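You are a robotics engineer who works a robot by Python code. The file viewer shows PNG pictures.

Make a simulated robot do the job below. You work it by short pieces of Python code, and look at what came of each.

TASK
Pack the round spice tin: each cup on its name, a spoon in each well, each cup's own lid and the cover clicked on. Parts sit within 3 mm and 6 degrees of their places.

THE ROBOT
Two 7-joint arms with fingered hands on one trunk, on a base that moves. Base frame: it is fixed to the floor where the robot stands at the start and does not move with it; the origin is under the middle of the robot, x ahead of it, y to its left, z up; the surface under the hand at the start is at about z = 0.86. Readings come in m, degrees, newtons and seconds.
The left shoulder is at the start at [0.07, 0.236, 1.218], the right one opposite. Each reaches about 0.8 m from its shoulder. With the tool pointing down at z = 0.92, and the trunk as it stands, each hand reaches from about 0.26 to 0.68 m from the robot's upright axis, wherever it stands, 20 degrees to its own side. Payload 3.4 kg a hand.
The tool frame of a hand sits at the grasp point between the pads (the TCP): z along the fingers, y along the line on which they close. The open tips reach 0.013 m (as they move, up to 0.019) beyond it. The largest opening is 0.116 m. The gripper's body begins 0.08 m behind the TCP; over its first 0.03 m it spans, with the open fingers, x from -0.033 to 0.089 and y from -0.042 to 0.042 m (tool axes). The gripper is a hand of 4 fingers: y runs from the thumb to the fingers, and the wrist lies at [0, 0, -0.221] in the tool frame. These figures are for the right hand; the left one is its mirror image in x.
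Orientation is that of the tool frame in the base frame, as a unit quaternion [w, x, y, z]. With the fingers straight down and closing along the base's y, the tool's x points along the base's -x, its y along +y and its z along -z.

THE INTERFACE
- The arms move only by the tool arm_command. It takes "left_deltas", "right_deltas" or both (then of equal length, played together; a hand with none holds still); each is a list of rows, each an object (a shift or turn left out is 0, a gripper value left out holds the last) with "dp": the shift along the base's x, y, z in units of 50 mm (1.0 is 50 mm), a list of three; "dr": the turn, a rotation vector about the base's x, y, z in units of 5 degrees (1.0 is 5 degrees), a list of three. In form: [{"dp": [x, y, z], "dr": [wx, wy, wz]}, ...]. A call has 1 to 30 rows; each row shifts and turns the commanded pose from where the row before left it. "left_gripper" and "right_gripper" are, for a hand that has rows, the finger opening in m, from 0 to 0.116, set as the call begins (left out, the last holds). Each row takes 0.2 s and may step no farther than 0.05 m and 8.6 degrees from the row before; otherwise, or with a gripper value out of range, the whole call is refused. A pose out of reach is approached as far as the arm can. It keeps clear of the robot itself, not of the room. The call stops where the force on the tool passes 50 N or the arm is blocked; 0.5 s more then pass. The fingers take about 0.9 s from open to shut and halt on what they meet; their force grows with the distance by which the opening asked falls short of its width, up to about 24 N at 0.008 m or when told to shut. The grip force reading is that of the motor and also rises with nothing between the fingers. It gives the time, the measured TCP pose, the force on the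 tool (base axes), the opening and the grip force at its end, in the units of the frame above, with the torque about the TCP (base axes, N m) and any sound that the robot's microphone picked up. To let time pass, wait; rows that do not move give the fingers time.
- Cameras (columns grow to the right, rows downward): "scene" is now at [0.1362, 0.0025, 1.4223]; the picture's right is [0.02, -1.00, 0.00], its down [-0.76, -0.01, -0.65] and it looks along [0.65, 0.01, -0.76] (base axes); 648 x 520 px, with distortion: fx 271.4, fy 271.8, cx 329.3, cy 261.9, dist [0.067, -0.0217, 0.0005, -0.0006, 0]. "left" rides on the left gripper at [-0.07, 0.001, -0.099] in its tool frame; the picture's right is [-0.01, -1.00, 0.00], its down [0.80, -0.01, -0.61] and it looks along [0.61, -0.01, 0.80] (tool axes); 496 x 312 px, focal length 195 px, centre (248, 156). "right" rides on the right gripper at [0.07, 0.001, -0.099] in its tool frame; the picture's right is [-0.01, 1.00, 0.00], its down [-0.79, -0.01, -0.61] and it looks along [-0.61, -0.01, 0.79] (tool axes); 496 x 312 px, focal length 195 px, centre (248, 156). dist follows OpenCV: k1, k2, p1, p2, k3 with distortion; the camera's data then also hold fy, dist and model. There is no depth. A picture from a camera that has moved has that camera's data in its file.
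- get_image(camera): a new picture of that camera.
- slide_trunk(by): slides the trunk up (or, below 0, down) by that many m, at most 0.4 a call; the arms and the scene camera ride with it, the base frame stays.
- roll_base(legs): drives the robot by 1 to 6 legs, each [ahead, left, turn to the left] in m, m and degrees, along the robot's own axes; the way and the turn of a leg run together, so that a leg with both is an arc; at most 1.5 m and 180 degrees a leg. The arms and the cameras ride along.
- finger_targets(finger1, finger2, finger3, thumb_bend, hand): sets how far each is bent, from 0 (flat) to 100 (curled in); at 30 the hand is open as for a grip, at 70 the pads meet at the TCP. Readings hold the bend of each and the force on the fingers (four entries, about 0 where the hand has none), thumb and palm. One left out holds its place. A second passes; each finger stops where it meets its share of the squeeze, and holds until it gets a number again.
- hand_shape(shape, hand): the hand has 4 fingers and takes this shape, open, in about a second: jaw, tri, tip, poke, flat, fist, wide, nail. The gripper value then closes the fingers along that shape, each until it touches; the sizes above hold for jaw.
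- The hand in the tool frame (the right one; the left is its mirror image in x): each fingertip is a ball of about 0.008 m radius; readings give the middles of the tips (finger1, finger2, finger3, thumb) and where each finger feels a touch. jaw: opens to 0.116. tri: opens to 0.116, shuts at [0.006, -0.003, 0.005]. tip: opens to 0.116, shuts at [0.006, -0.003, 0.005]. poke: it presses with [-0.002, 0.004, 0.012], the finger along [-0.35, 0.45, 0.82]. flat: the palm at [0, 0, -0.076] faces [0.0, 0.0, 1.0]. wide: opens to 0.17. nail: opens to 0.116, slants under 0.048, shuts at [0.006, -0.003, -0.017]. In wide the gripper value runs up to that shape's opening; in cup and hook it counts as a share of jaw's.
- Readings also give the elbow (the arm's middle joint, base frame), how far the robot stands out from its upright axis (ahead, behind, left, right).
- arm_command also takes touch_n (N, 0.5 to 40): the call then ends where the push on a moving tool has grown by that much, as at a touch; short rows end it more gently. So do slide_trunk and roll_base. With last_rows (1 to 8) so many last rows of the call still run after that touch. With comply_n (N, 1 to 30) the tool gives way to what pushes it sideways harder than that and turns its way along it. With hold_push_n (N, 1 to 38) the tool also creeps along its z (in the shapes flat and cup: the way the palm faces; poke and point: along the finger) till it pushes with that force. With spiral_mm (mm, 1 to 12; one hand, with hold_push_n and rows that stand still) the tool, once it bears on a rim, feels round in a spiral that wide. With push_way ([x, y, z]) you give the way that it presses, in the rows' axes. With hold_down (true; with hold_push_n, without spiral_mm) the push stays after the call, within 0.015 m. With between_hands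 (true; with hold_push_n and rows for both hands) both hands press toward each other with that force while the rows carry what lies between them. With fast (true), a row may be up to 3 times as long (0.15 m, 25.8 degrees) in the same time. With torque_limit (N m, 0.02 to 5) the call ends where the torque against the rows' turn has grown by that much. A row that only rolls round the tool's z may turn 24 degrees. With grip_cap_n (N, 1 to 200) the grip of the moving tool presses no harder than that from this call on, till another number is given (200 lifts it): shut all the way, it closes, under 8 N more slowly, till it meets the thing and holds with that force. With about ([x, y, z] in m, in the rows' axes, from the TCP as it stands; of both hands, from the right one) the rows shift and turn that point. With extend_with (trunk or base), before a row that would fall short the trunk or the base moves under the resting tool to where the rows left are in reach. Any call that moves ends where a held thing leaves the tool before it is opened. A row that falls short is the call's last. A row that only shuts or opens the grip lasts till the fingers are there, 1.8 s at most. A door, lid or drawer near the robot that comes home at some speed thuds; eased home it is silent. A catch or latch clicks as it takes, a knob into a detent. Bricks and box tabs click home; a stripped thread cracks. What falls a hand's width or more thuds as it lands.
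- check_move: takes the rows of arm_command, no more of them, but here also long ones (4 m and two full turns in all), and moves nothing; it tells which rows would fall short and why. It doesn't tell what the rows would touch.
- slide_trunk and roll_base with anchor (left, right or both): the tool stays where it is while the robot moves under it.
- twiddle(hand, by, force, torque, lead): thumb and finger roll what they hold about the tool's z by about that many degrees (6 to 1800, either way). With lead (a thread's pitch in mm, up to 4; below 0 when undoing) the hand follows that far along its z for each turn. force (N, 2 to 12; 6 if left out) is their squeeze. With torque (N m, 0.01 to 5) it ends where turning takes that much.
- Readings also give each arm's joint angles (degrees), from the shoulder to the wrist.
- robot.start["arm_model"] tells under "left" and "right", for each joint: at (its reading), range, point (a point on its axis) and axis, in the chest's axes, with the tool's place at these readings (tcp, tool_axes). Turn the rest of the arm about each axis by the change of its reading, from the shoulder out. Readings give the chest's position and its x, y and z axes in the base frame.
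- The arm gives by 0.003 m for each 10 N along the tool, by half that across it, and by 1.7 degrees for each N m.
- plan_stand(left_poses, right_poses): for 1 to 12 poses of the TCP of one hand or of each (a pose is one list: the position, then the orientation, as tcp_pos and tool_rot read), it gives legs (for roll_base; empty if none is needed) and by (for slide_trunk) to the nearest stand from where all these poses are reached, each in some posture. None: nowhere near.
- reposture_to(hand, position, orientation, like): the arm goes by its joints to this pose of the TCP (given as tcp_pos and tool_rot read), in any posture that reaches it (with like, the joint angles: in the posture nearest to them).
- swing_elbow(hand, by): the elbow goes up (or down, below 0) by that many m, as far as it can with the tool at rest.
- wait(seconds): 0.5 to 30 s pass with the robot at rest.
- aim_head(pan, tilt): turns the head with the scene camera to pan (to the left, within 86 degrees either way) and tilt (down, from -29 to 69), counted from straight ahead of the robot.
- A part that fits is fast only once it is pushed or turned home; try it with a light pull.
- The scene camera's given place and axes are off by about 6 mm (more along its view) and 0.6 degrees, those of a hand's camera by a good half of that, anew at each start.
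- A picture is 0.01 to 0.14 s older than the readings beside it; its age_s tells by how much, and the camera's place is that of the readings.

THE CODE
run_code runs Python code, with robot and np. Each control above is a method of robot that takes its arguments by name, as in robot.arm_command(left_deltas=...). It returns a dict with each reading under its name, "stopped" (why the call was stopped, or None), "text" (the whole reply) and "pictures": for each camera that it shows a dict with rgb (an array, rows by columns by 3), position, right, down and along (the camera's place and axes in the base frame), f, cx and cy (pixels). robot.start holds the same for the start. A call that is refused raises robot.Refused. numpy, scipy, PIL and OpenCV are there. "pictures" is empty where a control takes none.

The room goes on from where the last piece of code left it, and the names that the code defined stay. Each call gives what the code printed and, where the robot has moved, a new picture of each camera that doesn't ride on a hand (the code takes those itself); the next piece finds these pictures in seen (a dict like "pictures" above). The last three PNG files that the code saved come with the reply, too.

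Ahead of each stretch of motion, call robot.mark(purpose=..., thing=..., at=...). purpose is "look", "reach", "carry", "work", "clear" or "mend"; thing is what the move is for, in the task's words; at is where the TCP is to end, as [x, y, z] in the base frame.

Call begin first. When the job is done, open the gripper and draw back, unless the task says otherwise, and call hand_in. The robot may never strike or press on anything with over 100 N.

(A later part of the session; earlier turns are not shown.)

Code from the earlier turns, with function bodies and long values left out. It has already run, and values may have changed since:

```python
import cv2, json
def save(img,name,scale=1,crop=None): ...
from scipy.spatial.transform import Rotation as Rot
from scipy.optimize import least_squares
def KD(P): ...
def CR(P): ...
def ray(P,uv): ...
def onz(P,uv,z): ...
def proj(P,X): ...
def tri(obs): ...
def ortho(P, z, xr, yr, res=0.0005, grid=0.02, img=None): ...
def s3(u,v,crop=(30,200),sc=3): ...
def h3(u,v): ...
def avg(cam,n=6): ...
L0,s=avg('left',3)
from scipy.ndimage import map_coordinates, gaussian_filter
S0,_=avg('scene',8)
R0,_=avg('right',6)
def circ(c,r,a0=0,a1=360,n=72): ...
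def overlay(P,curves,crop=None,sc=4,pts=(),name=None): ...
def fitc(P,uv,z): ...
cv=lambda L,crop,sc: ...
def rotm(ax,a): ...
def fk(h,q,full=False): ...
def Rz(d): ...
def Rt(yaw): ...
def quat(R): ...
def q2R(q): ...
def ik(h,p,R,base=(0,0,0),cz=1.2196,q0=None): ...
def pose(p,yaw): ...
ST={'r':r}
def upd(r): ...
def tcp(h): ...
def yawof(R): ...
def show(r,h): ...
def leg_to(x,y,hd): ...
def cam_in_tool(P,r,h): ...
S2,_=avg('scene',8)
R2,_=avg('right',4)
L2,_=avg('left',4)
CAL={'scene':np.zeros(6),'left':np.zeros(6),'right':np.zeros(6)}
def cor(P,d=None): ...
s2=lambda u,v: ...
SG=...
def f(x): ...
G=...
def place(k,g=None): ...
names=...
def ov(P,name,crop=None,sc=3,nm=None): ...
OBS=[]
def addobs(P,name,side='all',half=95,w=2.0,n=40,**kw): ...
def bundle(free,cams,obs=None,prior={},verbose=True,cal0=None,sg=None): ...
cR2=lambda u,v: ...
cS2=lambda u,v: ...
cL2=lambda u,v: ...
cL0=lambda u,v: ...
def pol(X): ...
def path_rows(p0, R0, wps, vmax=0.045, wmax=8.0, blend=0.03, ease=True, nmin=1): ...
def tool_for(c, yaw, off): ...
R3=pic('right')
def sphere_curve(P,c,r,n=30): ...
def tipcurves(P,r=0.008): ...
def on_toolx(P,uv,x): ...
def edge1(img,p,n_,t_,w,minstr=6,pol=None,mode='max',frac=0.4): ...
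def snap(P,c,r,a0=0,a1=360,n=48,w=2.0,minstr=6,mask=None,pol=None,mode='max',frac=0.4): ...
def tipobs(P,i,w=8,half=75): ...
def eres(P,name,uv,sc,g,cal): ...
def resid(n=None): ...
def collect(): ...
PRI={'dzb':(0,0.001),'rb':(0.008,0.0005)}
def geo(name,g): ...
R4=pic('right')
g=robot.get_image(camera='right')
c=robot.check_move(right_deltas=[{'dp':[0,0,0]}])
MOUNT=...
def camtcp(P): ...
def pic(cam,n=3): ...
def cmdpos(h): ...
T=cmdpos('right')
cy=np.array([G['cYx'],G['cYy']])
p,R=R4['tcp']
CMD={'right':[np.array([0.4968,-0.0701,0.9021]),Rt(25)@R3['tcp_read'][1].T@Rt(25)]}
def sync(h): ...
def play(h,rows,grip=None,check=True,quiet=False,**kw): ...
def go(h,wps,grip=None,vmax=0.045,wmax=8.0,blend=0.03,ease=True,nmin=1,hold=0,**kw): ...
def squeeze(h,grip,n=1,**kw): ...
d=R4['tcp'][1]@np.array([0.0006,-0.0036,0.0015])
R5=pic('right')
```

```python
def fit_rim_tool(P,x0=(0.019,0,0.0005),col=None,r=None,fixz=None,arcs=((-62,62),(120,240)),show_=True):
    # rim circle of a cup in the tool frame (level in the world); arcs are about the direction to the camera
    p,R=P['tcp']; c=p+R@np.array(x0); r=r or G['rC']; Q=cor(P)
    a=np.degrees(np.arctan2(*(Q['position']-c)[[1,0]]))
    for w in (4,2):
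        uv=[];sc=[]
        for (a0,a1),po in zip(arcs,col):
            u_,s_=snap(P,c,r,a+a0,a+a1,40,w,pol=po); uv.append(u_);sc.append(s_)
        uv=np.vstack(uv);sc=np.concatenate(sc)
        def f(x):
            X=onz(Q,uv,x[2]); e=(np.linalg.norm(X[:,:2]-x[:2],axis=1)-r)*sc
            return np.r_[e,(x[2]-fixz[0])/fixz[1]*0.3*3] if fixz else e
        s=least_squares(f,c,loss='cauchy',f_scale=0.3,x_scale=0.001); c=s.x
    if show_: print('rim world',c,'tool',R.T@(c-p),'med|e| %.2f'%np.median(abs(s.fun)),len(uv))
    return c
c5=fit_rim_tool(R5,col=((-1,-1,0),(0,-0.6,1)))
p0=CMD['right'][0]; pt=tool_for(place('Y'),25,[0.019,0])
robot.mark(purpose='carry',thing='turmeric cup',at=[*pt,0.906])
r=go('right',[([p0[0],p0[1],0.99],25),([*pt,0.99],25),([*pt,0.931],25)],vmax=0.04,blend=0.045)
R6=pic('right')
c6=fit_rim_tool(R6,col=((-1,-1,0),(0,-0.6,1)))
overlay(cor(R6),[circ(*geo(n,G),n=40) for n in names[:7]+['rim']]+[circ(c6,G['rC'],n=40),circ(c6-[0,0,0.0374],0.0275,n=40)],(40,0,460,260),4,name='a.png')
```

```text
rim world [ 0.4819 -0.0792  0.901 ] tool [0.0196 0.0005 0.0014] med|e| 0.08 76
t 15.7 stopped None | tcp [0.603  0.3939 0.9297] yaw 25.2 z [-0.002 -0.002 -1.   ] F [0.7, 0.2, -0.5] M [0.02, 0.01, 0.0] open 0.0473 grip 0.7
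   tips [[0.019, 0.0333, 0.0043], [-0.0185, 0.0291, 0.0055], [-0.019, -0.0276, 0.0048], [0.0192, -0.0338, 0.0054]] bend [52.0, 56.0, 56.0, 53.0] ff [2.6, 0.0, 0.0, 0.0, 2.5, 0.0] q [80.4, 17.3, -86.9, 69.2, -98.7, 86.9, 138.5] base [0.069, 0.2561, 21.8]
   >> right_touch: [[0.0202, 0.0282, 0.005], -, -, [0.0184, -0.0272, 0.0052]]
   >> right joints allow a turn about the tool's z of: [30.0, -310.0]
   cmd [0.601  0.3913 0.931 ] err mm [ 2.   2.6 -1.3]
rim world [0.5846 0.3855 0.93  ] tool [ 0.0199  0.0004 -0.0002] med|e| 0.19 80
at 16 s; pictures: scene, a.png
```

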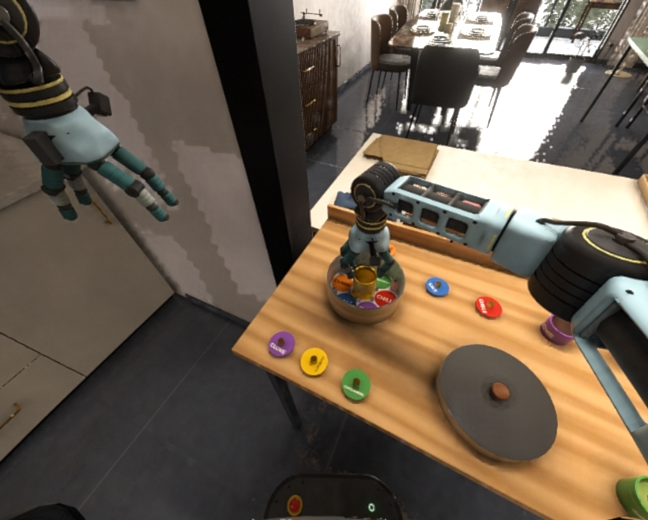

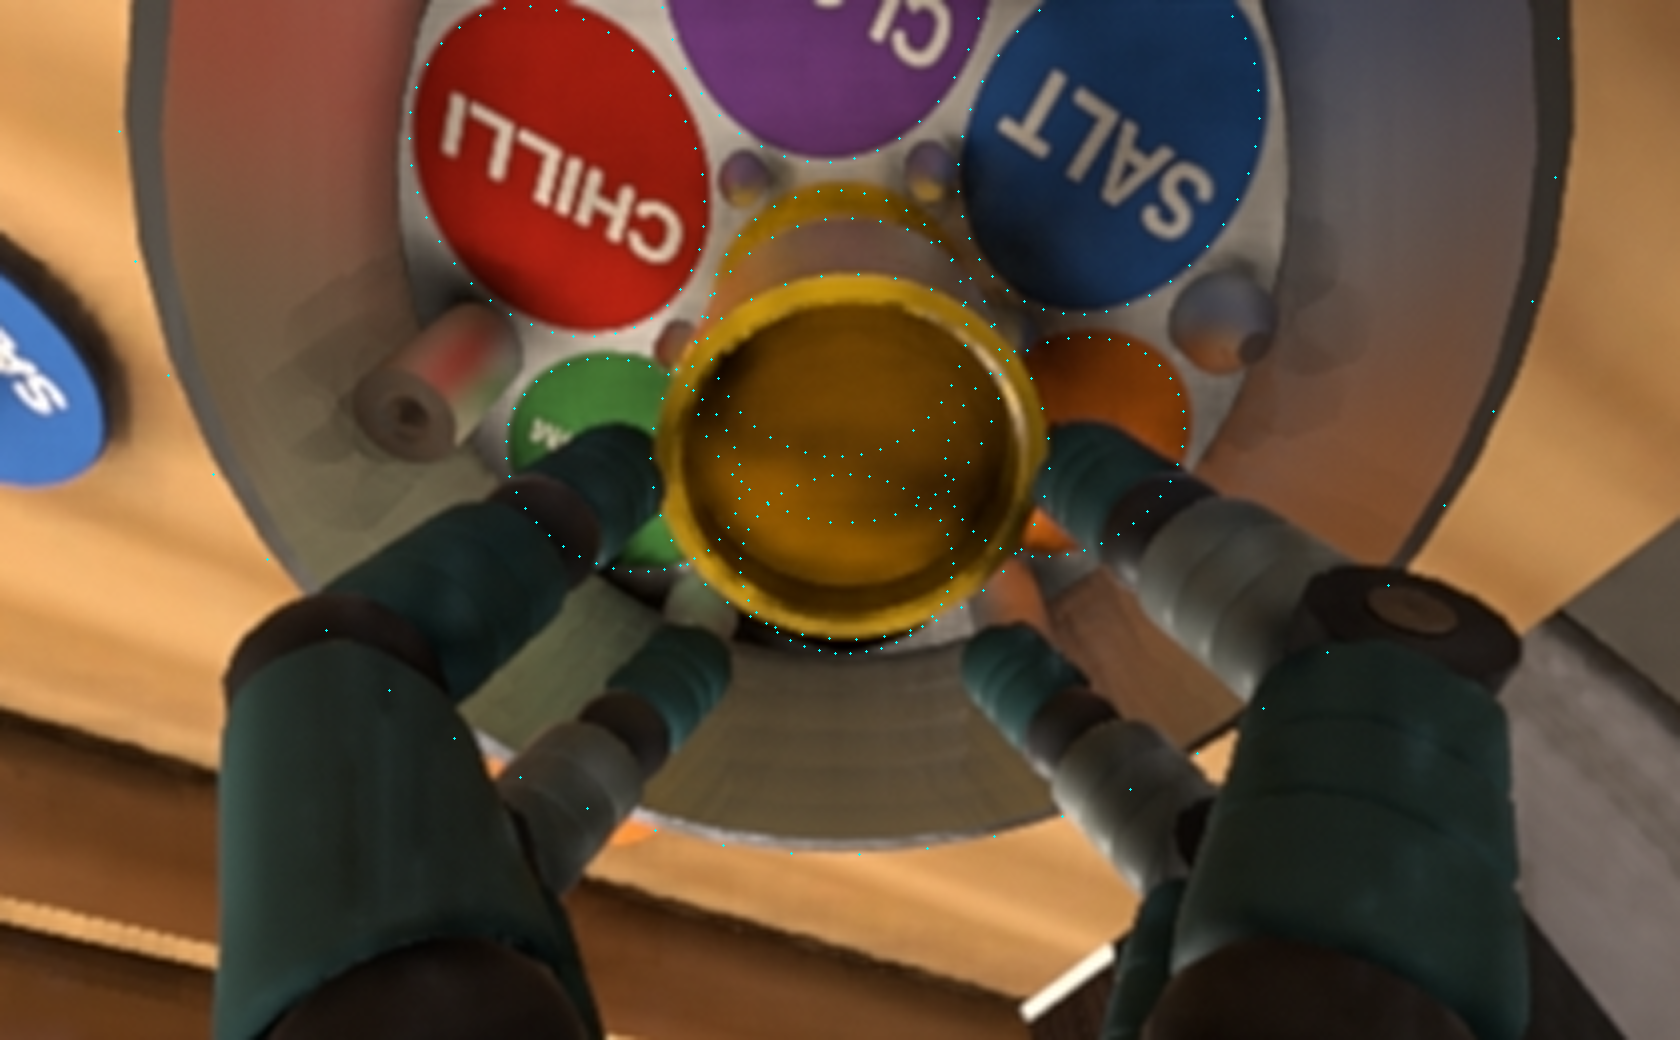

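```python
def fingermask(P,extra=()):
    # rough mask of the hand's fingers (capsule chain) and of extra 3D point sets (convex hulls)
    H,W=P['rgb'].shape[:2]; m=np.zeros((H,W),np.uint8); p,R=P['tcp']; Q=cor(P)
    for t in P['tips']:
        sg=np.sign(t[1]); kn=np.array([t[0],sg*0.0535,-0.05]); ba=np.array([t[0],sg*0.028,-0.085])
        for A,B,ra,rb in ((t,kn,0.0095,0.014),(kn,ba,0.015,0.016)):
            for u in np.linspace(0,1,10):
                cu=proj(Q,sphere_curve(P,p+R@(A+(B-A)*u),ra+(rb-ra)*u,16))
                if abs(cu).max()<3000: cv2.fillConvexPoly(m,cv2.convexHull(cu.round().astype(np.int32)),1)
    for X in extra: cv2.fillConvexPoly(m,cv2.convexHull(proj(Q,X).round().astype(np.int32)),1)
    m[260:]=1
    return m
def fit_group(P,items,mask=None,ws=(4,2),zs=0.0015,show_=True):
    # items: (centre, radius, dict of snap options); fits one common shift
    Q=cor(P); d=np.zeros(3)
    for w in ws:
        ob=[]
        for c,r_,kw in items:
            kw=dict(kw); a0,a1=kw.pop('arc',(0,360)); n=kw.pop('n',60); mk=kw.pop('mask',mask)
            uv,sc=snap(P,c+d,r_,a0,a1,n,w,mask=mk,**kw)
            if len(uv)>2: ob.append((c,r_,uv,sc))
        def f(x): return np.concatenate([(np.linalg.norm(onz(Q,uv,c[2]+x[2])[:,:2]-c[:2]-x[:2],axis=1)-r_)*sc for c,r_,uv,sc in ob]+[[x[2]/zs*0.3]])
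        s=least_squares(f,d,loss='cauchy',f_scale=0.3,x_scale=0.001); d=s.x
    if show_:
        es=[(np.linalg.norm(onz(Q,uv,c[2]+d[2])[:,:2]-c[:2]-d[:2],axis=1)-r_)*sc for c,r_,uv,sc in ob]
        print('shift mm',(d*1000).round(2),[(len(e),round(float(np.median(e)),2),round(float(np.median(abs(e-np.median(e)))),2)) for e in es])
    return d
def cuphull(c,h=0.0374,r=0.029): return np.vstack([circ(c,r,n=24),circ(c-[0,0,h],r,n=24)])
m=fingermask(R6,[cuphull(c6)])
d=fit_group(R6,[(*geo('d'+k,G),{}) for k in 'RPBGO'],m)
d2=fit_group(R6,[(*geo('rim',G),{'n':160})],m)
print('cup-place mm',(c6[:2]-place('Y')-d[:2])*1000,'rim above floor',c6[2]-G['zf']-d[2])
o=R6['rgb'].copy();o[m>0]//=2
overlay(dict(cor(R6),rgb=o),[circ(geo(n,G)[0]+d,geo(n,G)[1],n=60) for n in names[:7]+['rim']],(40,0,460,260),4,name='a.png')
```

```text
shift mm [-1.45  0.51  0.29] [(51, 0.12, 0.12), (25, 0.79, 0.13), (45, 0.61, 0.38), (23, 0.4, 0.17), (21, 0.44, 0.21)]
shift mm [-1.25  0.65 -0.13] [(59, -0.0, 0.16)]
cup-place mm [2.2762 1.7053] rim above floor 0.06141820918984377
at 16 s; pictures: a.png
```

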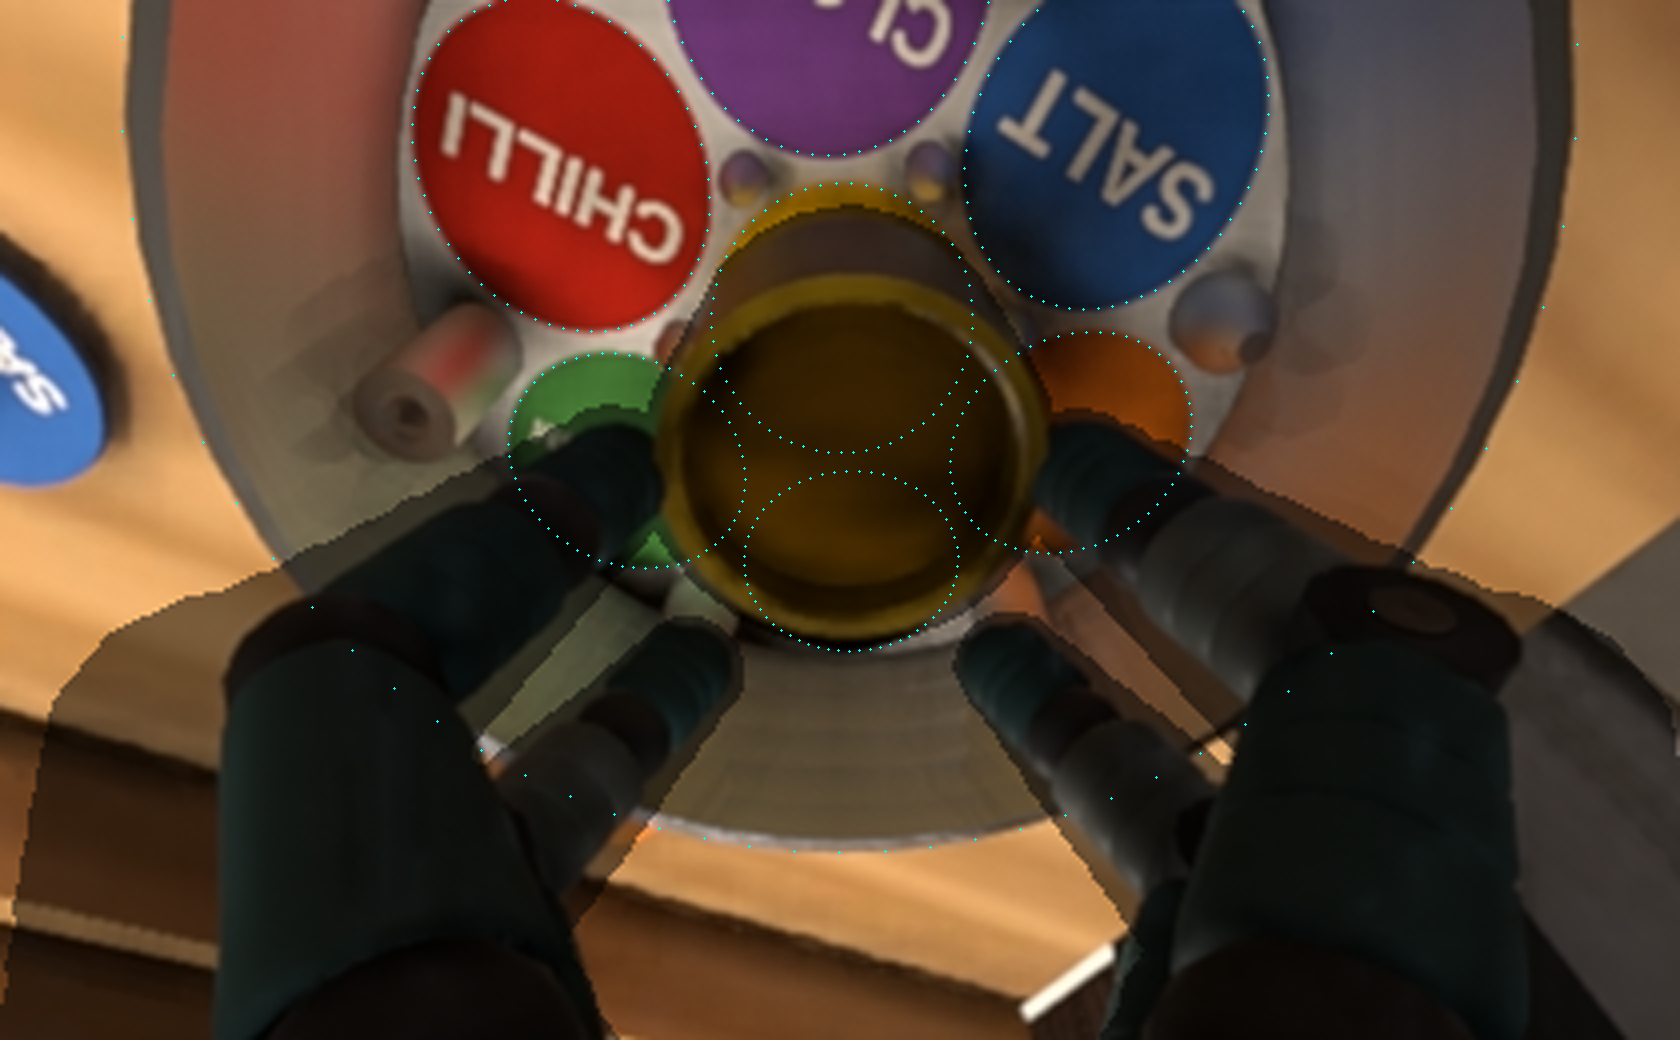

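```python
p0=CMD['right'][0].copy(); dxy=np.array([-0.0024,-0.0018,0])
r=go('right',[(p0+dxy+[0,0,-0.005],25),(p0+dxy+[0,0,-0.0255],25)],vmax=0.006,blend=0.002,ease=False,touch_n=3)
R7=pic('right')
c7=fit_rim_tool(R7,col=((-1,-1,0),(0,-0.6,1)))
m=fingermask(R7,[cuphull(c7)])
d=fit_group(R7,[(*geo('d'+k,G),{}) for k in 'RPBGO'],m)
d2=fit_group(R7,[(*geo('rim',G),{'n':160})],m)
print('cup-place mm',(c7[:2]-place('Y')-d[:2])*1000,'rim above floor',c7[2]-G['zf']-d[2])
overlay(cor(R7),[circ(geo(n,G)[0]+d,geo(n,G)[1],n=60) for n in names[1:7]+['rim']]+[circ(c7,G['rC'],n=40),circ(c7-[0,0,0.0374],0.0275,n=40)],(40,0,460,260),4,name='a.png')
```

```text
resync [ 0.0003 -0.0001  0.0001]
t 17.2 stopped None | tcp [0.5993 0.3914 0.9067] yaw 25.1 z [-0.002 -0.002 -1.   ] F [1.2, 0.7, 2.2] M [0.0, 0.01, -0.02] open 0.0473 grip 1.3
   tips [[0.019, 0.0333, 0.0043], [-0.0185, 0.0291, 0.0055], [-0.019, -0.0276, 0.0048], [0.0192, -0.0338, 0.0054]] bend [52.0, 56.0, 56.0, 53.0] ff [3.4, 0.0, 0.0, 0.0, 2.7, 0.0] q [78.4, 17.9, -88.0, 70.0, -100.0, 84.7, 139.0] base [0.069, 0.2561, 21.8]
   >> right_touch: [[0.0188, 0.0275, 0.0044], -, -, [0.0183, -0.0276, 0.0045]]
   >> right joints allow a turn about the tool's z of: [30.0, -310.0]
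   cmd [0.599  0.3895 0.9057] err mm [0.3 1.9 1. ]
rim world [0.5822 0.3822 0.9072] tool [0.0191 0.0005 0.001 ] med|e| 0.11 69
shift mm [-0.12 -0.16  0.13] [(60, 0.28, 0.18), (29, 0.81, 0.22), (53, 0.48, 0.44), (14, 0.24, 0.09), (24, 0.65, 0.25)]
shift mm [ 0.12  0.05 -0.07] [(54, 0.02, 0.18)]
cup-place mm [-1.5019 -0.9785] rim above floor 0.03876135521793758
at 17 s; pictures: scene, a.png
```

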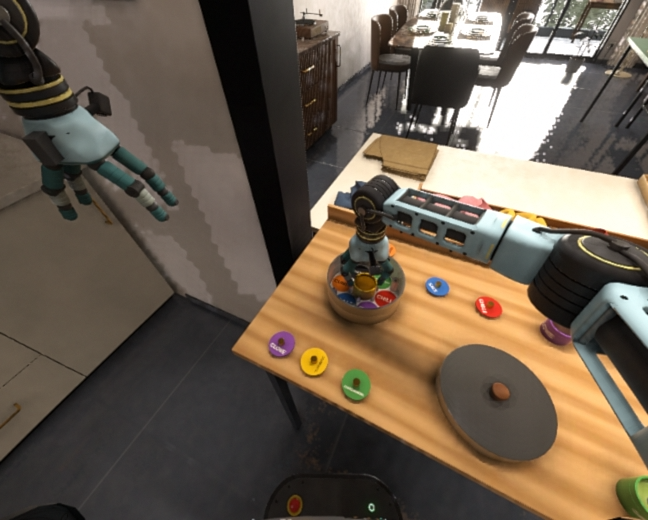

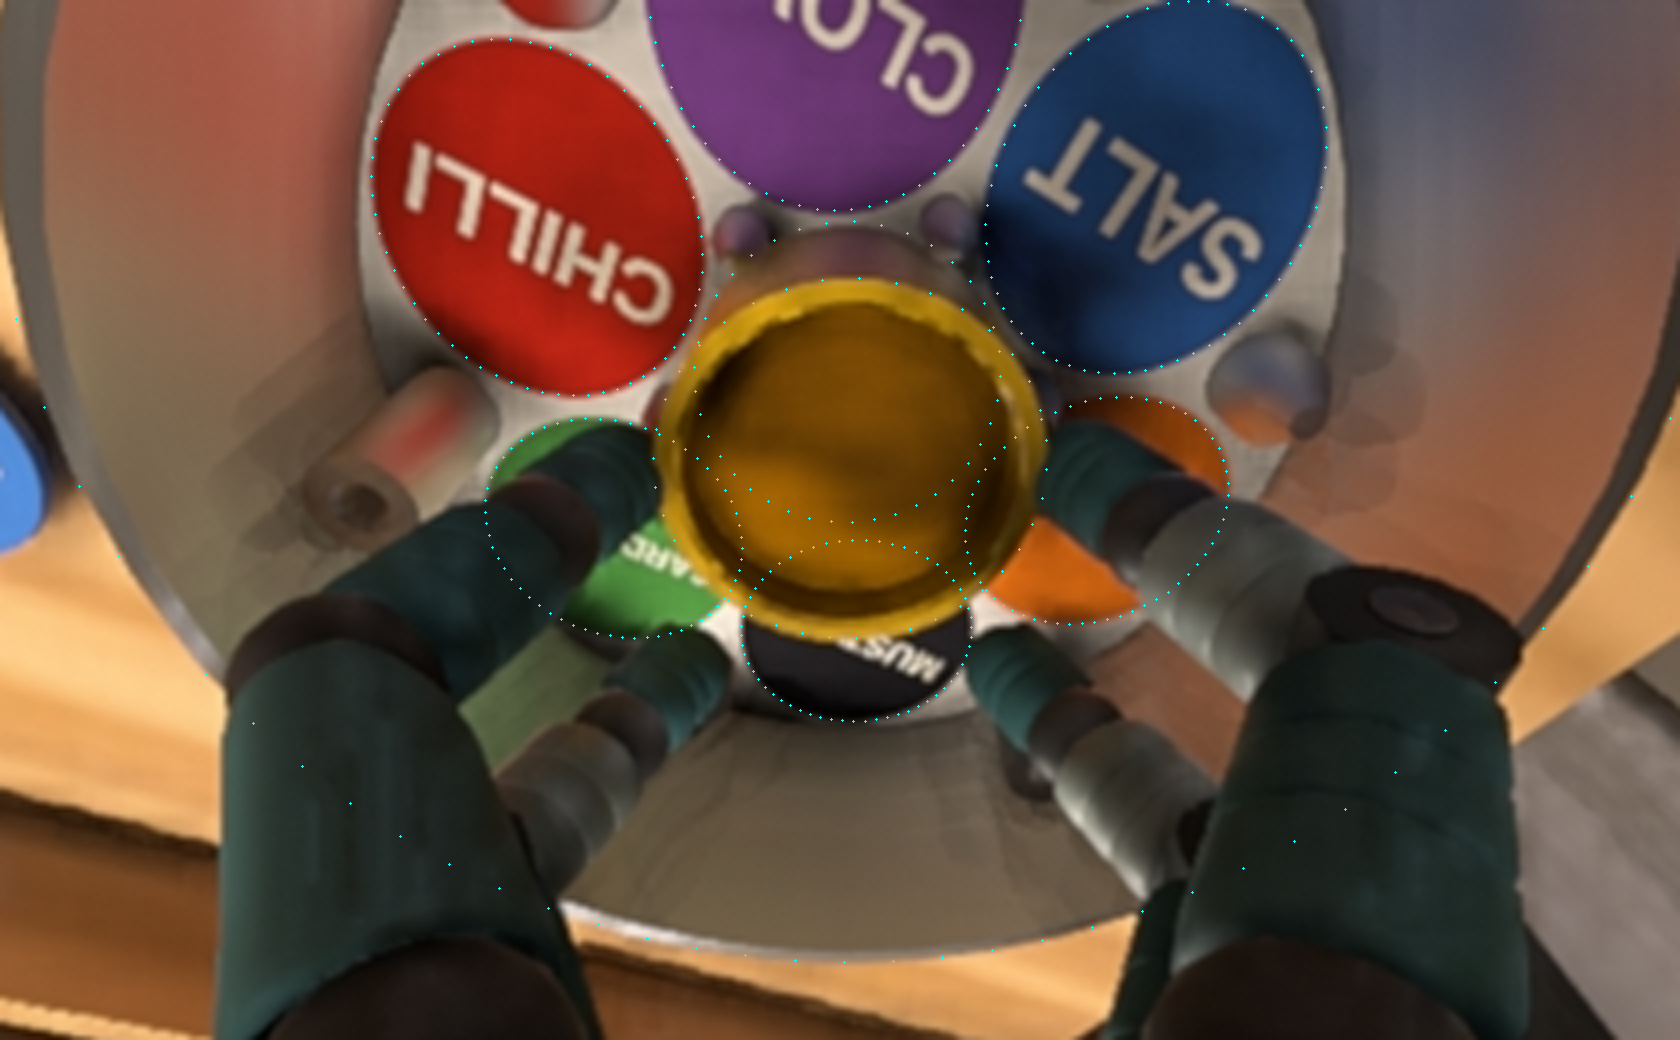

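```python
p0=CMD['right'][0].copy()
r=go('right',[(p0+[0.0013,0.0008,0.0],25)])
robot.mark(purpose='clear',thing='turmeric cup',at=[*(p0[:2]),0.98])
r=squeeze('right',0.068)
R8=pic('right')
c8=fit_rim_tool(R8,col=((-1,-1,0),(0,-0.6,1)))
m=fingermask(R8,[cuphull(c8)])
d=fit_group(R8,[(*geo('d'+k,G),{}) for k in 'RPBGO'],m)
print('cup-place mm',(c8[:2]-place('Y')-d[:2])*1000,'rim above floor',c8[2]-G['zf']-d[2])
overlay(cor(R8),[circ(geo(n,G)[0]+d,geo(n,G)[1],n=60) for n in names[1:7]+['rim']]+[circ(c8,G['rC'],n=40),circ(c8-[0,0,0.0374],0.0275,n=40)],(40,0,460,260),4,name='a.png')
```

```text
t 17.8 stopped None | tcp [0.5998 0.3918 0.9062] yaw 25.1 z [-0.003 -0.003 -1.   ] F [0.4, 0.1, 0.6] M [0.04, 0.02, 0.03] open 0.0473 grip 1.8
   tips [[0.019, 0.0333, 0.0043], [-0.0185, 0.0291, 0.0055], [-0.019, -0.0276, 0.0048], [0.0192, -0.0338, 0.0054]] bend [52.0, 56.0, 56.0, 53.0] ff [3.0, 0.0, 0.1, 0.0, 2.9, 0.0] q [78.3, 17.6, -88.0, 69.5, -99.9, 84.7, 138.8] base [0.069, 0.2561, 21.8]
   >> right_touch: [[0.0191, 0.0285, 0.0052], -, -, [0.018, -0.0272, 0.005]]
   >> right joints allow a turn about the tool's z of: [30.0, -310.0]
   cmd [0.6003 0.3903 0.9057] err mm [-0.5  1.5  0.5]
t 18.8 stopped None | tcp [0.5988 0.3911 0.9051] yaw 25.1 z [-0.002 -0.002 -1.   ] F [-0.4, 0.5, -0.5] M [0.01, 0.02, 0.01] open 0.069 grip 0.0
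   tips [[0.0184, 0.0422, 0.0051], [-0.0193, 0.0407, 0.0046], [-0.0189, -0.0421, 0.0051], [0.0192, -0.0423, 0.005]] bend [47.0, 47.0, 47.0, 45.0] ff [0.1, 0.0, 0.1, 0.0, 0.1, 0.0] q [78.3, 17.6, -88.0, 69.5, -100.0, 84.6, 138.8] base [0.069, 0.2561, 21.8]
   >> left_mean force: [0.04, 0.06, -0.07]
   >> right_mean force: [-0.02, 0.11, 0.73]
   >> right joints allow a turn about the tool's z of: [30.0, -310.0]
   cmd [0.6003 0.3903 0.9057] err mm [-1.5  0.8 -0.6]
rim world [0.5826 0.3834 0.9049] tool [0.0191 0.0005 0.0009] med|e| 0.13 71
shift mm [-0.57  0.82 -1.16] [(60, 0.23, 0.18), (28, 0.9, 0.21), (51, 0.55, 0.51), (11, 0.01, 0.03), (22, 0.4, 0.12)]
cup-place mm [-0.6811 -0.7039] rim above floor 0.03773372398883546
at 19 s; pictures: scene, a.png
```

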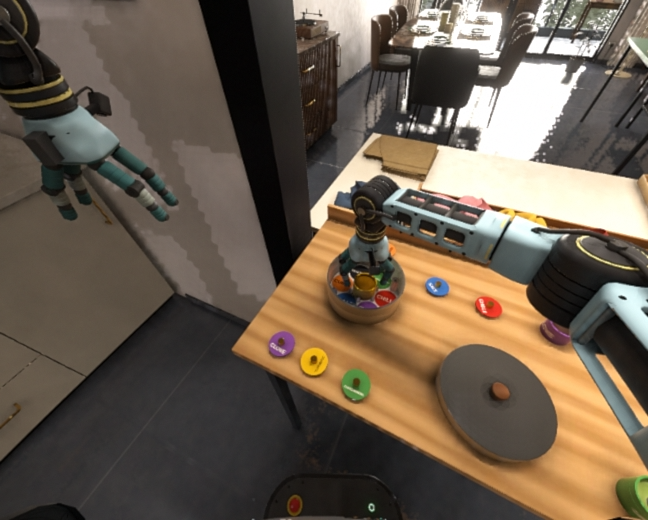

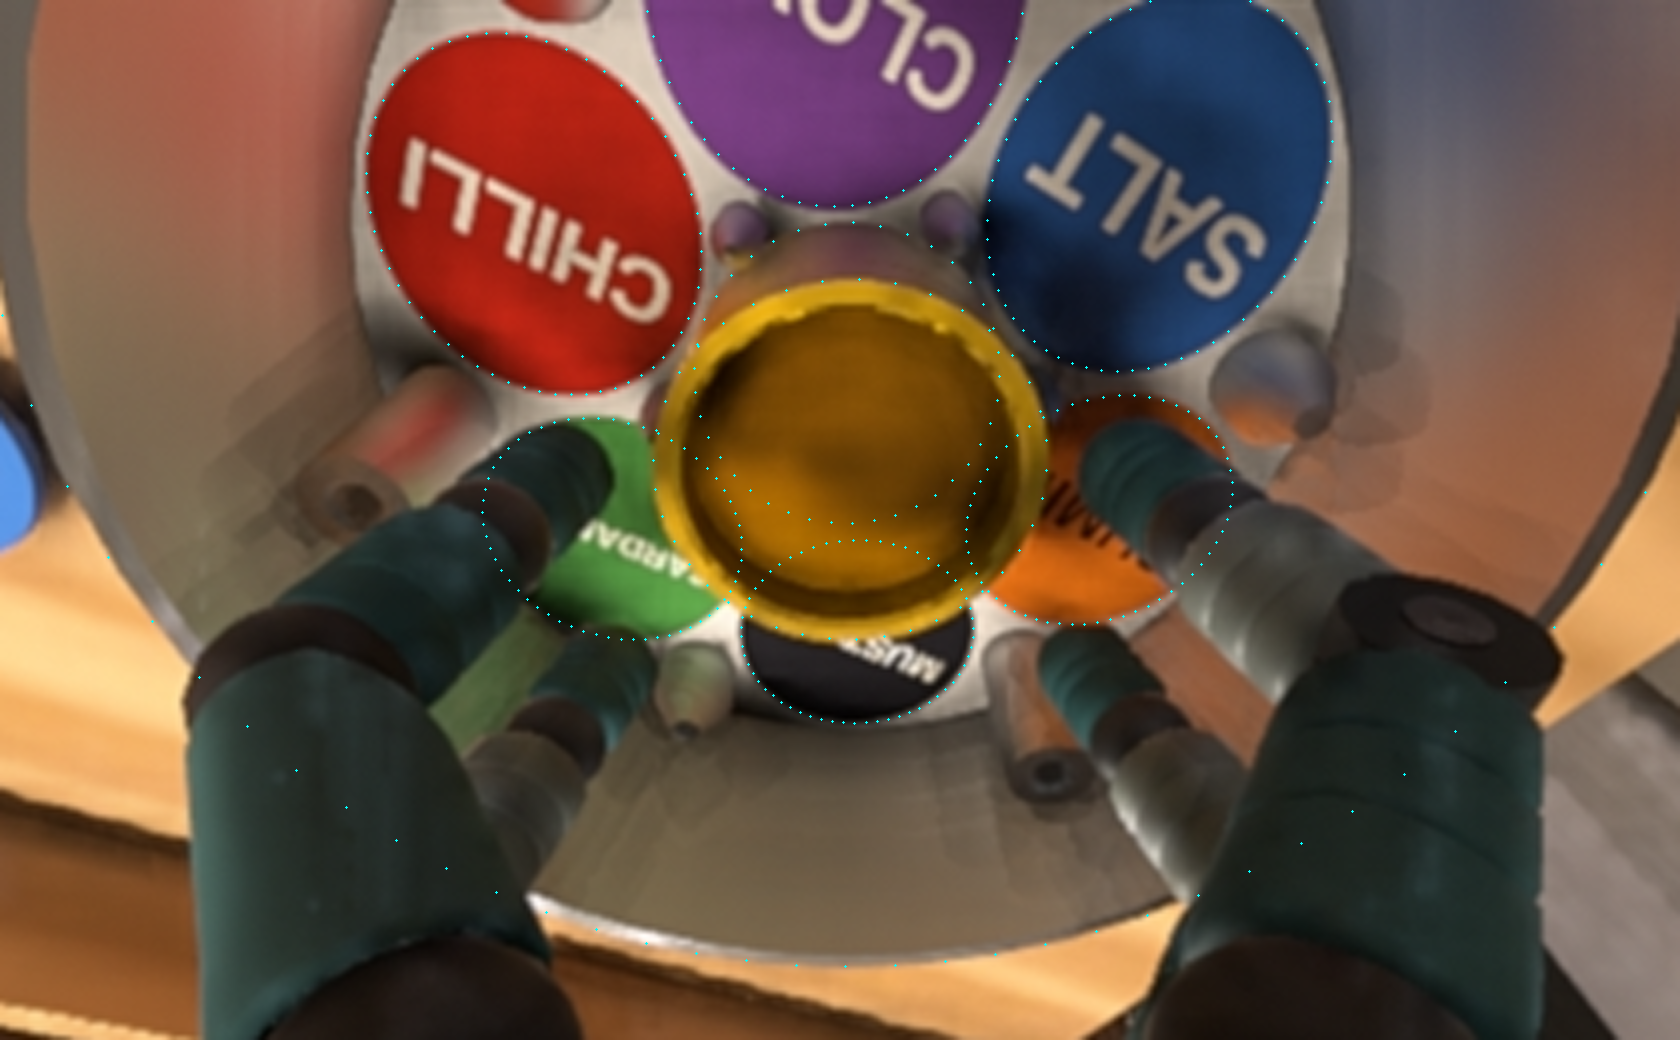

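```python
PICS={'S0':S0,'S2':S2,'L0':L0,'L2':L2,'R0':R0,'R2':R2,'R3':R3,'R4':R4,'R6':R6,'R7':R7,'R8':R8}
for k,P in PICS.items(): P['id']=k; P['off']=np.zeros(3)
def cor(P,d=None,off=None):
    if d is None: d=CAL[P['cam']]
    if off is None: off=P.get('off',0)
    M=P.get('_M'); 
    if M is None: M=P['_M']=CR(P)
    Q=dict(P); Q['position']=np.array(P['position'])+M.T@d[:3]+off
    M2=Rot.from_rotvec(d[3:]).as_matrix()@M
    Q['right'],Q['down'],Q['along']=M2; Q.pop('_M'); return Q
def eres(P,name,uv,sc,g,cal,off=None):
    if name[0]=='T':
        Q=cor(P,cal[P['cam']],np.zeros(3))
        p,R=P['tcp']; t=P['tips'][int(name[1])].copy(); t[2]+=g['dzb']; c=p+R@t-Q['position']; d=ray(Q,uv)
        return (np.linalg.norm(np.cross(d,c),axis=1)-g['rb'])/np.linalg.norm(c)*195*0.4
    Q=cor(P,cal[P['cam']],off)
    c,r=geo(name,g); X=onz(Q,uv,c[2]).reshape(-1,3)
    return (np.linalg.norm(X[:,:2]-c[:2],axis=1)-r)*sc
def bundle(free,cams,obs=None,prior={},verbose=True,so=0.0007):
    obs=obs or OBS; Ps=list({id(o[0]):o[0] for o in obs}.values()); ix={id(P):i for i,P in enumerate(Ps)}
    n1=len(free); n2=n1+6*len(cams)
    def un(x):
        g=dict(G); cal=dict(CAL)
        for i,k in enumerate(free): g[k]=x[i]
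        for j,c in enumerate(cams): cal[c]=x[n1+6*j:n1+6*j+6]
        return g,cal,x[n2:].reshape(-1,3)
    def f(x):
        g,cal,of=un(x); res=[]
        for o in obs:
            e=eres(*o,g,cal,of[ix[id(o[0])]])/0.3
            res.append(np.sign(e)*np.sqrt(2*np.log1p(e*e/2))*0.4)
        for c in cams: res.append(cal[c]/SG[c])
        for k,(m,s_) in prior.items(): res.append([(g[k]-m)/s_])
        res.append(of.ravel()/so)
        return np.concatenate(res)
    x0=np.r_[[G[k] for k in free],*[CAL[c] for c in cams],*[P.get('off',np.zeros(3)) for P in Ps]]
    xs=np.full(len(x0),0.001)
    if 'th' in free: xs[free.index('th')]=1
    s=least_squares(f,x0,x_scale=xs,max_nfev=20)
    g,cal,of=un(s.x); G.update(g); CAL.update({k:np.array(v) for k,v in cal.items()})
    for P,o in zip(Ps,of): P['off']=o.copy()
    sd=np.sqrt(np.diag(np.linalg.pinv(s.jac.T@s.jac)))
    if verbose:
        print(' '.join('%s=%.4f(%.1f)'%(k,G[k],sd[i]*1000) for i,k in enumerate(free)))
        for c in cams: print(c,(CAL[c][:3]*1000).round(1),np.degrees(CAL[c][3:]).round(2))
        print({P.get('id'):(P['off']*1000).round(1).tolist() for P in Ps})
_geo2=geo
def geo(name,g):
    if name[0]=='D': return np.r_[place(name[1],g),g['zf']],g['rD']
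    return _geo2(name,g)
G['rD']=0.0265
for P,c in ((R6,c6),(R7,c7),(R8,c8)):
    m=fingermask(P,[cuphull(c)])
    for k in 'RPBGOK': addobs(P,'D'+k,w=3,n=60,mask=m)
    addobs(P,'rim',w=3.5,n=160,mask=m)
import time; t=time.time()
bundle(list(G),list(CAL),prior=PRI);resid(19); print(time.time()-t)
c4=lambda u,v:s3(u,v,(40,0),4)
for nm,ob in {'well297':[(R2,cR2(180,438)),(S2,cS2(900,512)),(R6,c4(405,418)),(R7,c4(357,506)),(R8,c4(350,505))],'well57':[(R2,cR2(838,762)),(S2,cS2(310,297)),(R8,c4(1049,774))]}.items():
    X,e=tri([(cor(P),uv) for P,uv in ob]); print(nm,X,pol(X),e)
save(R6['rgb'],'a.png',14,(115,65,185,130)); save(R8['rgb'],'b.png',14,(270,145,330,210))
```

```text
zt=0.8630(1.1) zf=0.8663(1.2) tx=0.5839(0.4) ty=0.3837(0.3) pitch=0.0572(0.1) th=27.2217(66.4) rd=0.0264(0.1) zr=0.9271(1.1) rr=0.0894(0.2) zc=0.9004(1.1) rc=0.0258(0.2) zl=0.8692(1.1) rl=0.0277(0.1) zv=0.8882(1.3) rv=0.0941(0.3) vx=0.4453(0.4) vy=0.0938(0.4) lGx=0.3694(0.5) lGy=0.3300(0.4) lYx=0.3781(0.5) lYy=0.4234(0.5) lPx=0.3857(0.5) lPy=0.5037(0.5) lBx=0.6660(0.4) lBy=0.2189(0.4) lRx=0.6521(0.5) lRy=0.1029(0.4) lOx=0.7404(0.6) lOy=0.3701(0.5) cGx=0.3804(0.5) cGy=-0.1132(0.5) cYx=0.4808(0.4) cYy=-0.0796(0.4) cPx=0.6395(0.5) cPy=-0.0283(0.4) cKx=0.6337(0.6) cKy=-0.1562(0.5) cRx=0.5941(0.6) cRy=-0.2900(0.6) cOx=0.6789(0.9) cOy=-0.5011(1.0) cBx=0.4408(0.6) cBy=-0.2373(0.6) lKx=0.6825(1.0) lKy=-0.2967(0.8) rb=0.0077(0.2) dzb=-0.0000(0.9) rcb=0.0275(0.1) rC=0.0278(0.1) rD=0.0267(0.1)
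scene [ 0.9 -5.2 -4.9] [-0.12  0.45 -0.19]
left [1.  1.3 5.7] [-0.2  -0.44 -0.46]
right [-2.  -1.1 -1. ] [0.36 0.05 0.22]
{'S0': [0.3, -0.1, 0.5], 'S2': [-0.3, 0.0, -0.4], 'R2': [-0.8, 0.3, 0.6], 'L0': [0.5, -0.2, 0.1], 'R0': [-0.1, 0.4, -0.1], 'L2': [0.0, -0.2, -0.1], 'R3': [-0.7, 0.5, -0.7], 'R4': [0.2, -0.4, -0.2], 'R6': [1.0, -0.2, -0.2], 'R7': [-0.3, 0.4, -0.3], 'R8': [0.2, -0.5, 0.9]}
[('r', 'DP', 25, 0.1, 0.72), ('r', 'DB', 45, 0.04, 0.13), ('r', 'DG', 23, 0.07, 0.43), ('r', 'DO', 20, 0.04, 0.39), ('r', 'rim', 57, -0.02, 0.74), ('r', 'DR', 57, -0.07, 0.57), ('r', 'DP', 28, 0.1, 0.29), ('r', 'DB', 51, 0.01, 0.76), ('r', 'DG', 13, 0.07, 0.3), ('r', 'DO', 22, 0.23, 0.16), ('r', 'DK', 31, -0.07, 0.11), ('r', 'rim', 66, -0.06, 1.09), ('r', 'DR', 59, -0.08, 0.38), ('r', 'DP', 27, 0.2, 0.13), ('r', 'DB', 48, -0.01, 0.42), ('r', 'DG', 13, 0.04, 1.43), ('r', 'DO', 22, 0.09, 1.17), ('r', 'DK', 36, -0.18, 0.09), ('r', 'rim', 52, 0.07, 2.07)]
74.51818752288818
well297 [0.6173 0.3179 0.9039] [  0.0738 -63.1204   0.9039] [0.0004, 0.0006, 0.0002, 0.0003, 0.0005]
well57 [0.6246 0.4465 0.9029] [ 0.0749 57.0743  0.9029] [0.0007, 0.0015, 0.0008]
at 19 s; pictures: a.png, b.png
```

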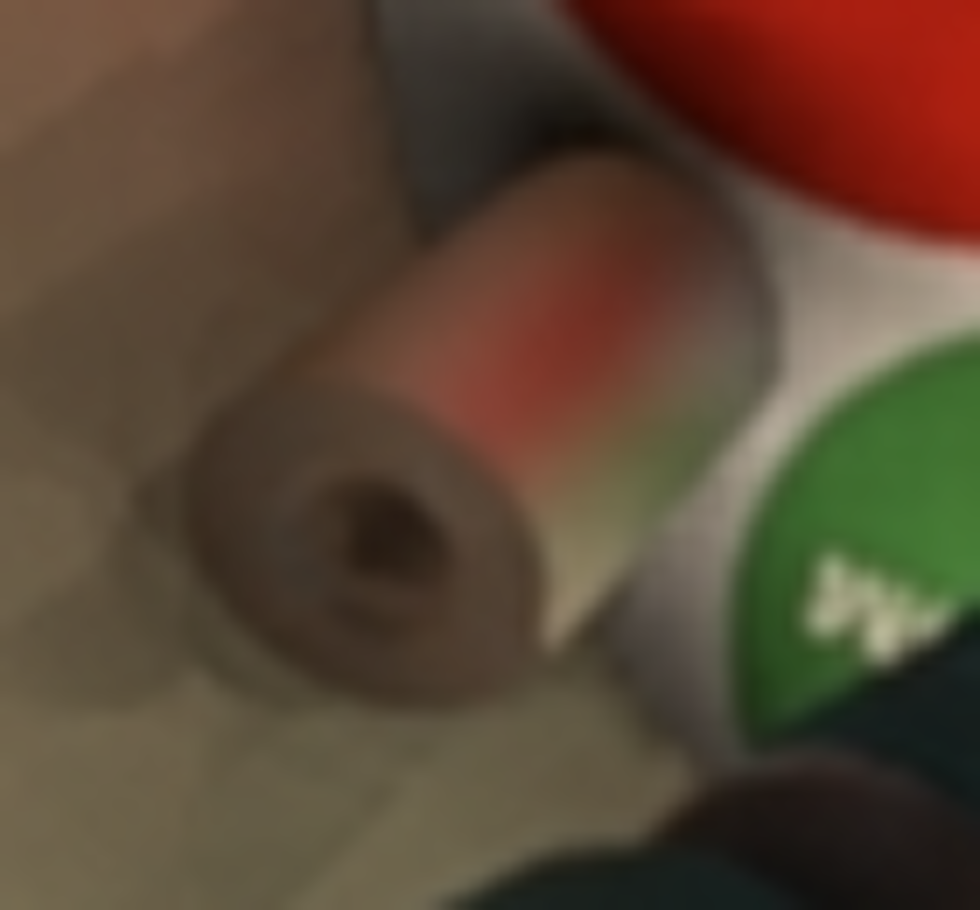

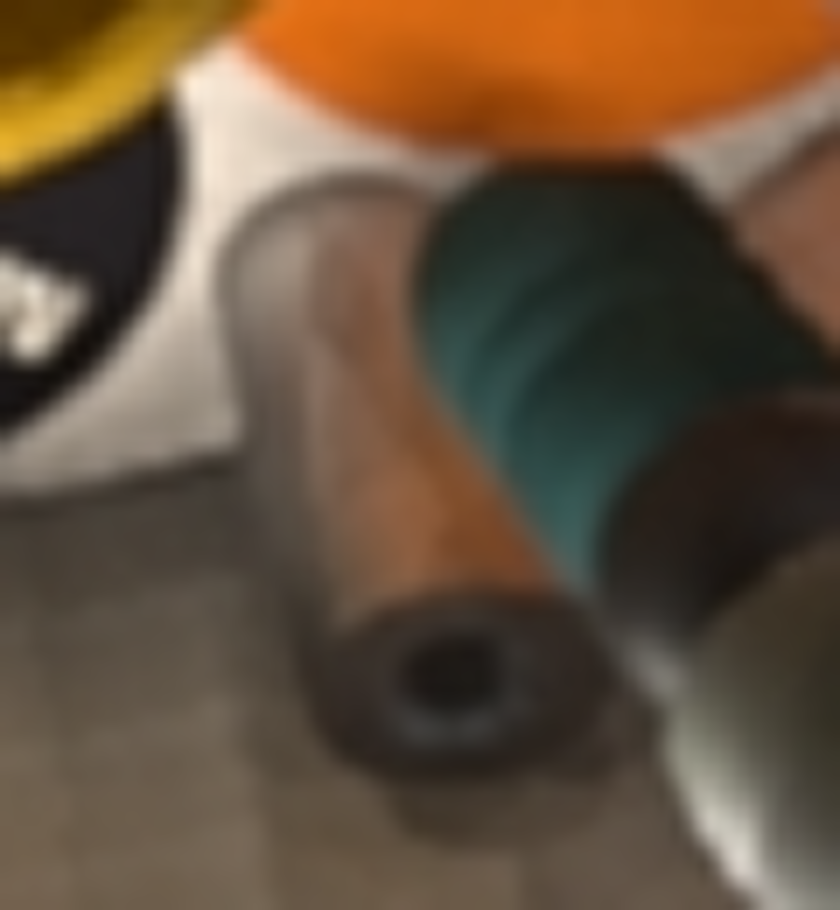

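```python
def samp(img,uv): return np.stack([map_coordinates(img[...,j],[uv[:,1],uv[:,0]],order=1,mode='nearest') for j in range(3)],1)
def coarse(P,c,radii,mask=None,rng=0.005,step=0.0005,dr=0.0007,arc=(0,360),cap=60):
    Q=cor(P); img=P['rgb'].astype(float); H,W=img.shape[:2]
    g=np.arange(-rng,rng+1e-9,step); D=np.array([[a,b,0] for a in g for b in g]); sc=np.zeros(len(D))
    for r_ in radii:
        A=circ(c,r_+dr,*arc,n=72);B=circ(c,r_-dr,*arc,n=72); u=proj(Q,A)
        ok=(u[:,0]>3)&(u[:,0]<W-4)&(u[:,1]>3)&(u[:,1]<H-4)
        if mask is not None: ok&=mask[np.clip(u[:,1].astype(int),0,H-1),np.clip(u[:,0].astype(int),0,W-1)]==0
        A=A[ok];B=B[ok]
        if len(A)==0: continue
        e=np.linalg.norm(samp(img,proj(Q,(A[None]+D[:,None]).reshape(-1,3)))-samp(img,proj(Q,(B[None]+D[:,None]).reshape(-1,3))),axis=1).reshape(len(D),-1)
        sc+=np.minimum(e,cap).sum(1)
    return c+D[np.argmax(sc)]
RIN=0.0242
def fit_rim(P,c,mask=None,rng=0.004,zs=0.001,show_=True,r=None,rin=None):
    r=r or G['rC']; rin=RIN if rin is None else rin
    Q=cor(P); c=coarse(P,np.array(c,float),[r]+([rin] if rin else []),mask,rng); z0=c[2]
    for w in (1.8,1.3):
        uv,sc=snap(P,c,r,0,360,120,w,mask=mask,minstr=5)
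        def f(x): return np.r_[(np.linalg.norm(onz(Q,uv,x[2])[:,:2]-x[:2],axis=1)-r)*sc,(x[2]-z0)/zs*0.3*2]
        s=least_squares(f,c,loss='soft_l1',f_scale=0.3,x_scale=0.001); c=s.x
    if show_:
        p,R=P.get('tcp',(np.zeros(3),np.eye(3))); print('rim world',c,'tool',R.T@(c-P.get('off',0)-p),'med|e| %.2f'%np.median(abs(s.fun)),len(uv))
    return c
for P in (R5,R6,R7,R8):
    p,R=P['tcp']; c=fit_rim(P,p+R@[0.019,0,0.001]+P.get('off',0),fingermask(P))
uv,sc=snap(R8,c,RIN,0,360,90,2.5); print('inner r',fitc(cor(R8),uv,c[2]))
def cupxy(k): return np.array([G['c'+k+'x'],G['c'+k+'y']])
NAME={'Y':'turmeric','P':'clove','R':'chilli','G':'cardamom','K':'mustard','B':'salt','O':'cumin'}
def reach_cup(k,yaw,zup=0.975,grip=0.07):
    p0=CMD['right'][0]; y0=ST['yawright']; pt=tool_for(cupxy(k),yaw,[0.019,0]); zg=G['zc']+0.0012
    robot.mark(purpose='reach',thing=NAME[k]+' cup',at=[*pt,zg])
    r=go('right',[([p0[0],p0[1],zup],y0),([*pt,zup-0.01],yaw),([*pt,zg],yaw)],grip=grip,blend=0.035)
    P=pic('right'); p,R=P['tcp']
    c=fit_rim(P,np.r_[cupxy(k),G['zc']],fingermask(P),rng=0.005)
    overlay(cor(P),[circ(c,G['rC'],n=40),circ(c-[0,0,0.0374],0.0275,n=40)]+tipcurves(P),(110,20,400,240),4,name='a.png')
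    return P,R.T@(c-p)
PP,ct=reach_cup('P',15)
```

```text
rim world [ 0.4817 -0.0793  0.9009] tool [0.0198 0.0005 0.0015] med|e| 0.11 95
rim world [0.5858 0.3854 0.9284] tool [0.0198 0.0004 0.0012] med|e| 0.21 95
rim world [0.5817 0.3824 0.9074] tool [0.0194 0.0004 0.0005] med|e| 0.27 92
rim world [0.5825 0.3828 0.9064] tool [0.0194 0.0004 0.0002] med|e| 0.21 116
inner r (array([0.5821, 0.3825]), np.float64(0.024136221532060624), np.float64(0.0005153416017868465))
t 22.7 stopped None | tcp [ 0.6591 -0.0234  0.9017] yaw 15.3 z [ 0.001 -0.004 -1.   ] F [0.2, -0.2, 0.2] M [0.02, 0.02, -0.02] open 0.0698 grip 0.0
   tips [[0.0181, 0.0431, 0.0049], [-0.0186, 0.0429, 0.0053], [-0.0189, -0.0421, 0.0051], [0.0192, -0.0423, 0.005]] bend [46.0, 46.0, 46.0, 45.0] ff [0.0, 0.0, 0.1, 0.1, 0.1, 0.0] q [72.3, 78.7, -85.4, 88.5, -93.3, 77.2, 106.5] base [0.069, 0.2561, 21.8]
   >> right joints allow a turn about the tool's z of: [60.0, -270.0]
   cmd [ 0.6579 -0.0234  0.9016] err mm [ 1.2 -0.   0.1]
rim world [ 0.6395 -0.0278  0.9005] tool [0.0204 0.0003 0.0024] med|e| 0.10 119
at 23 s; pictures: scene, a.png
```

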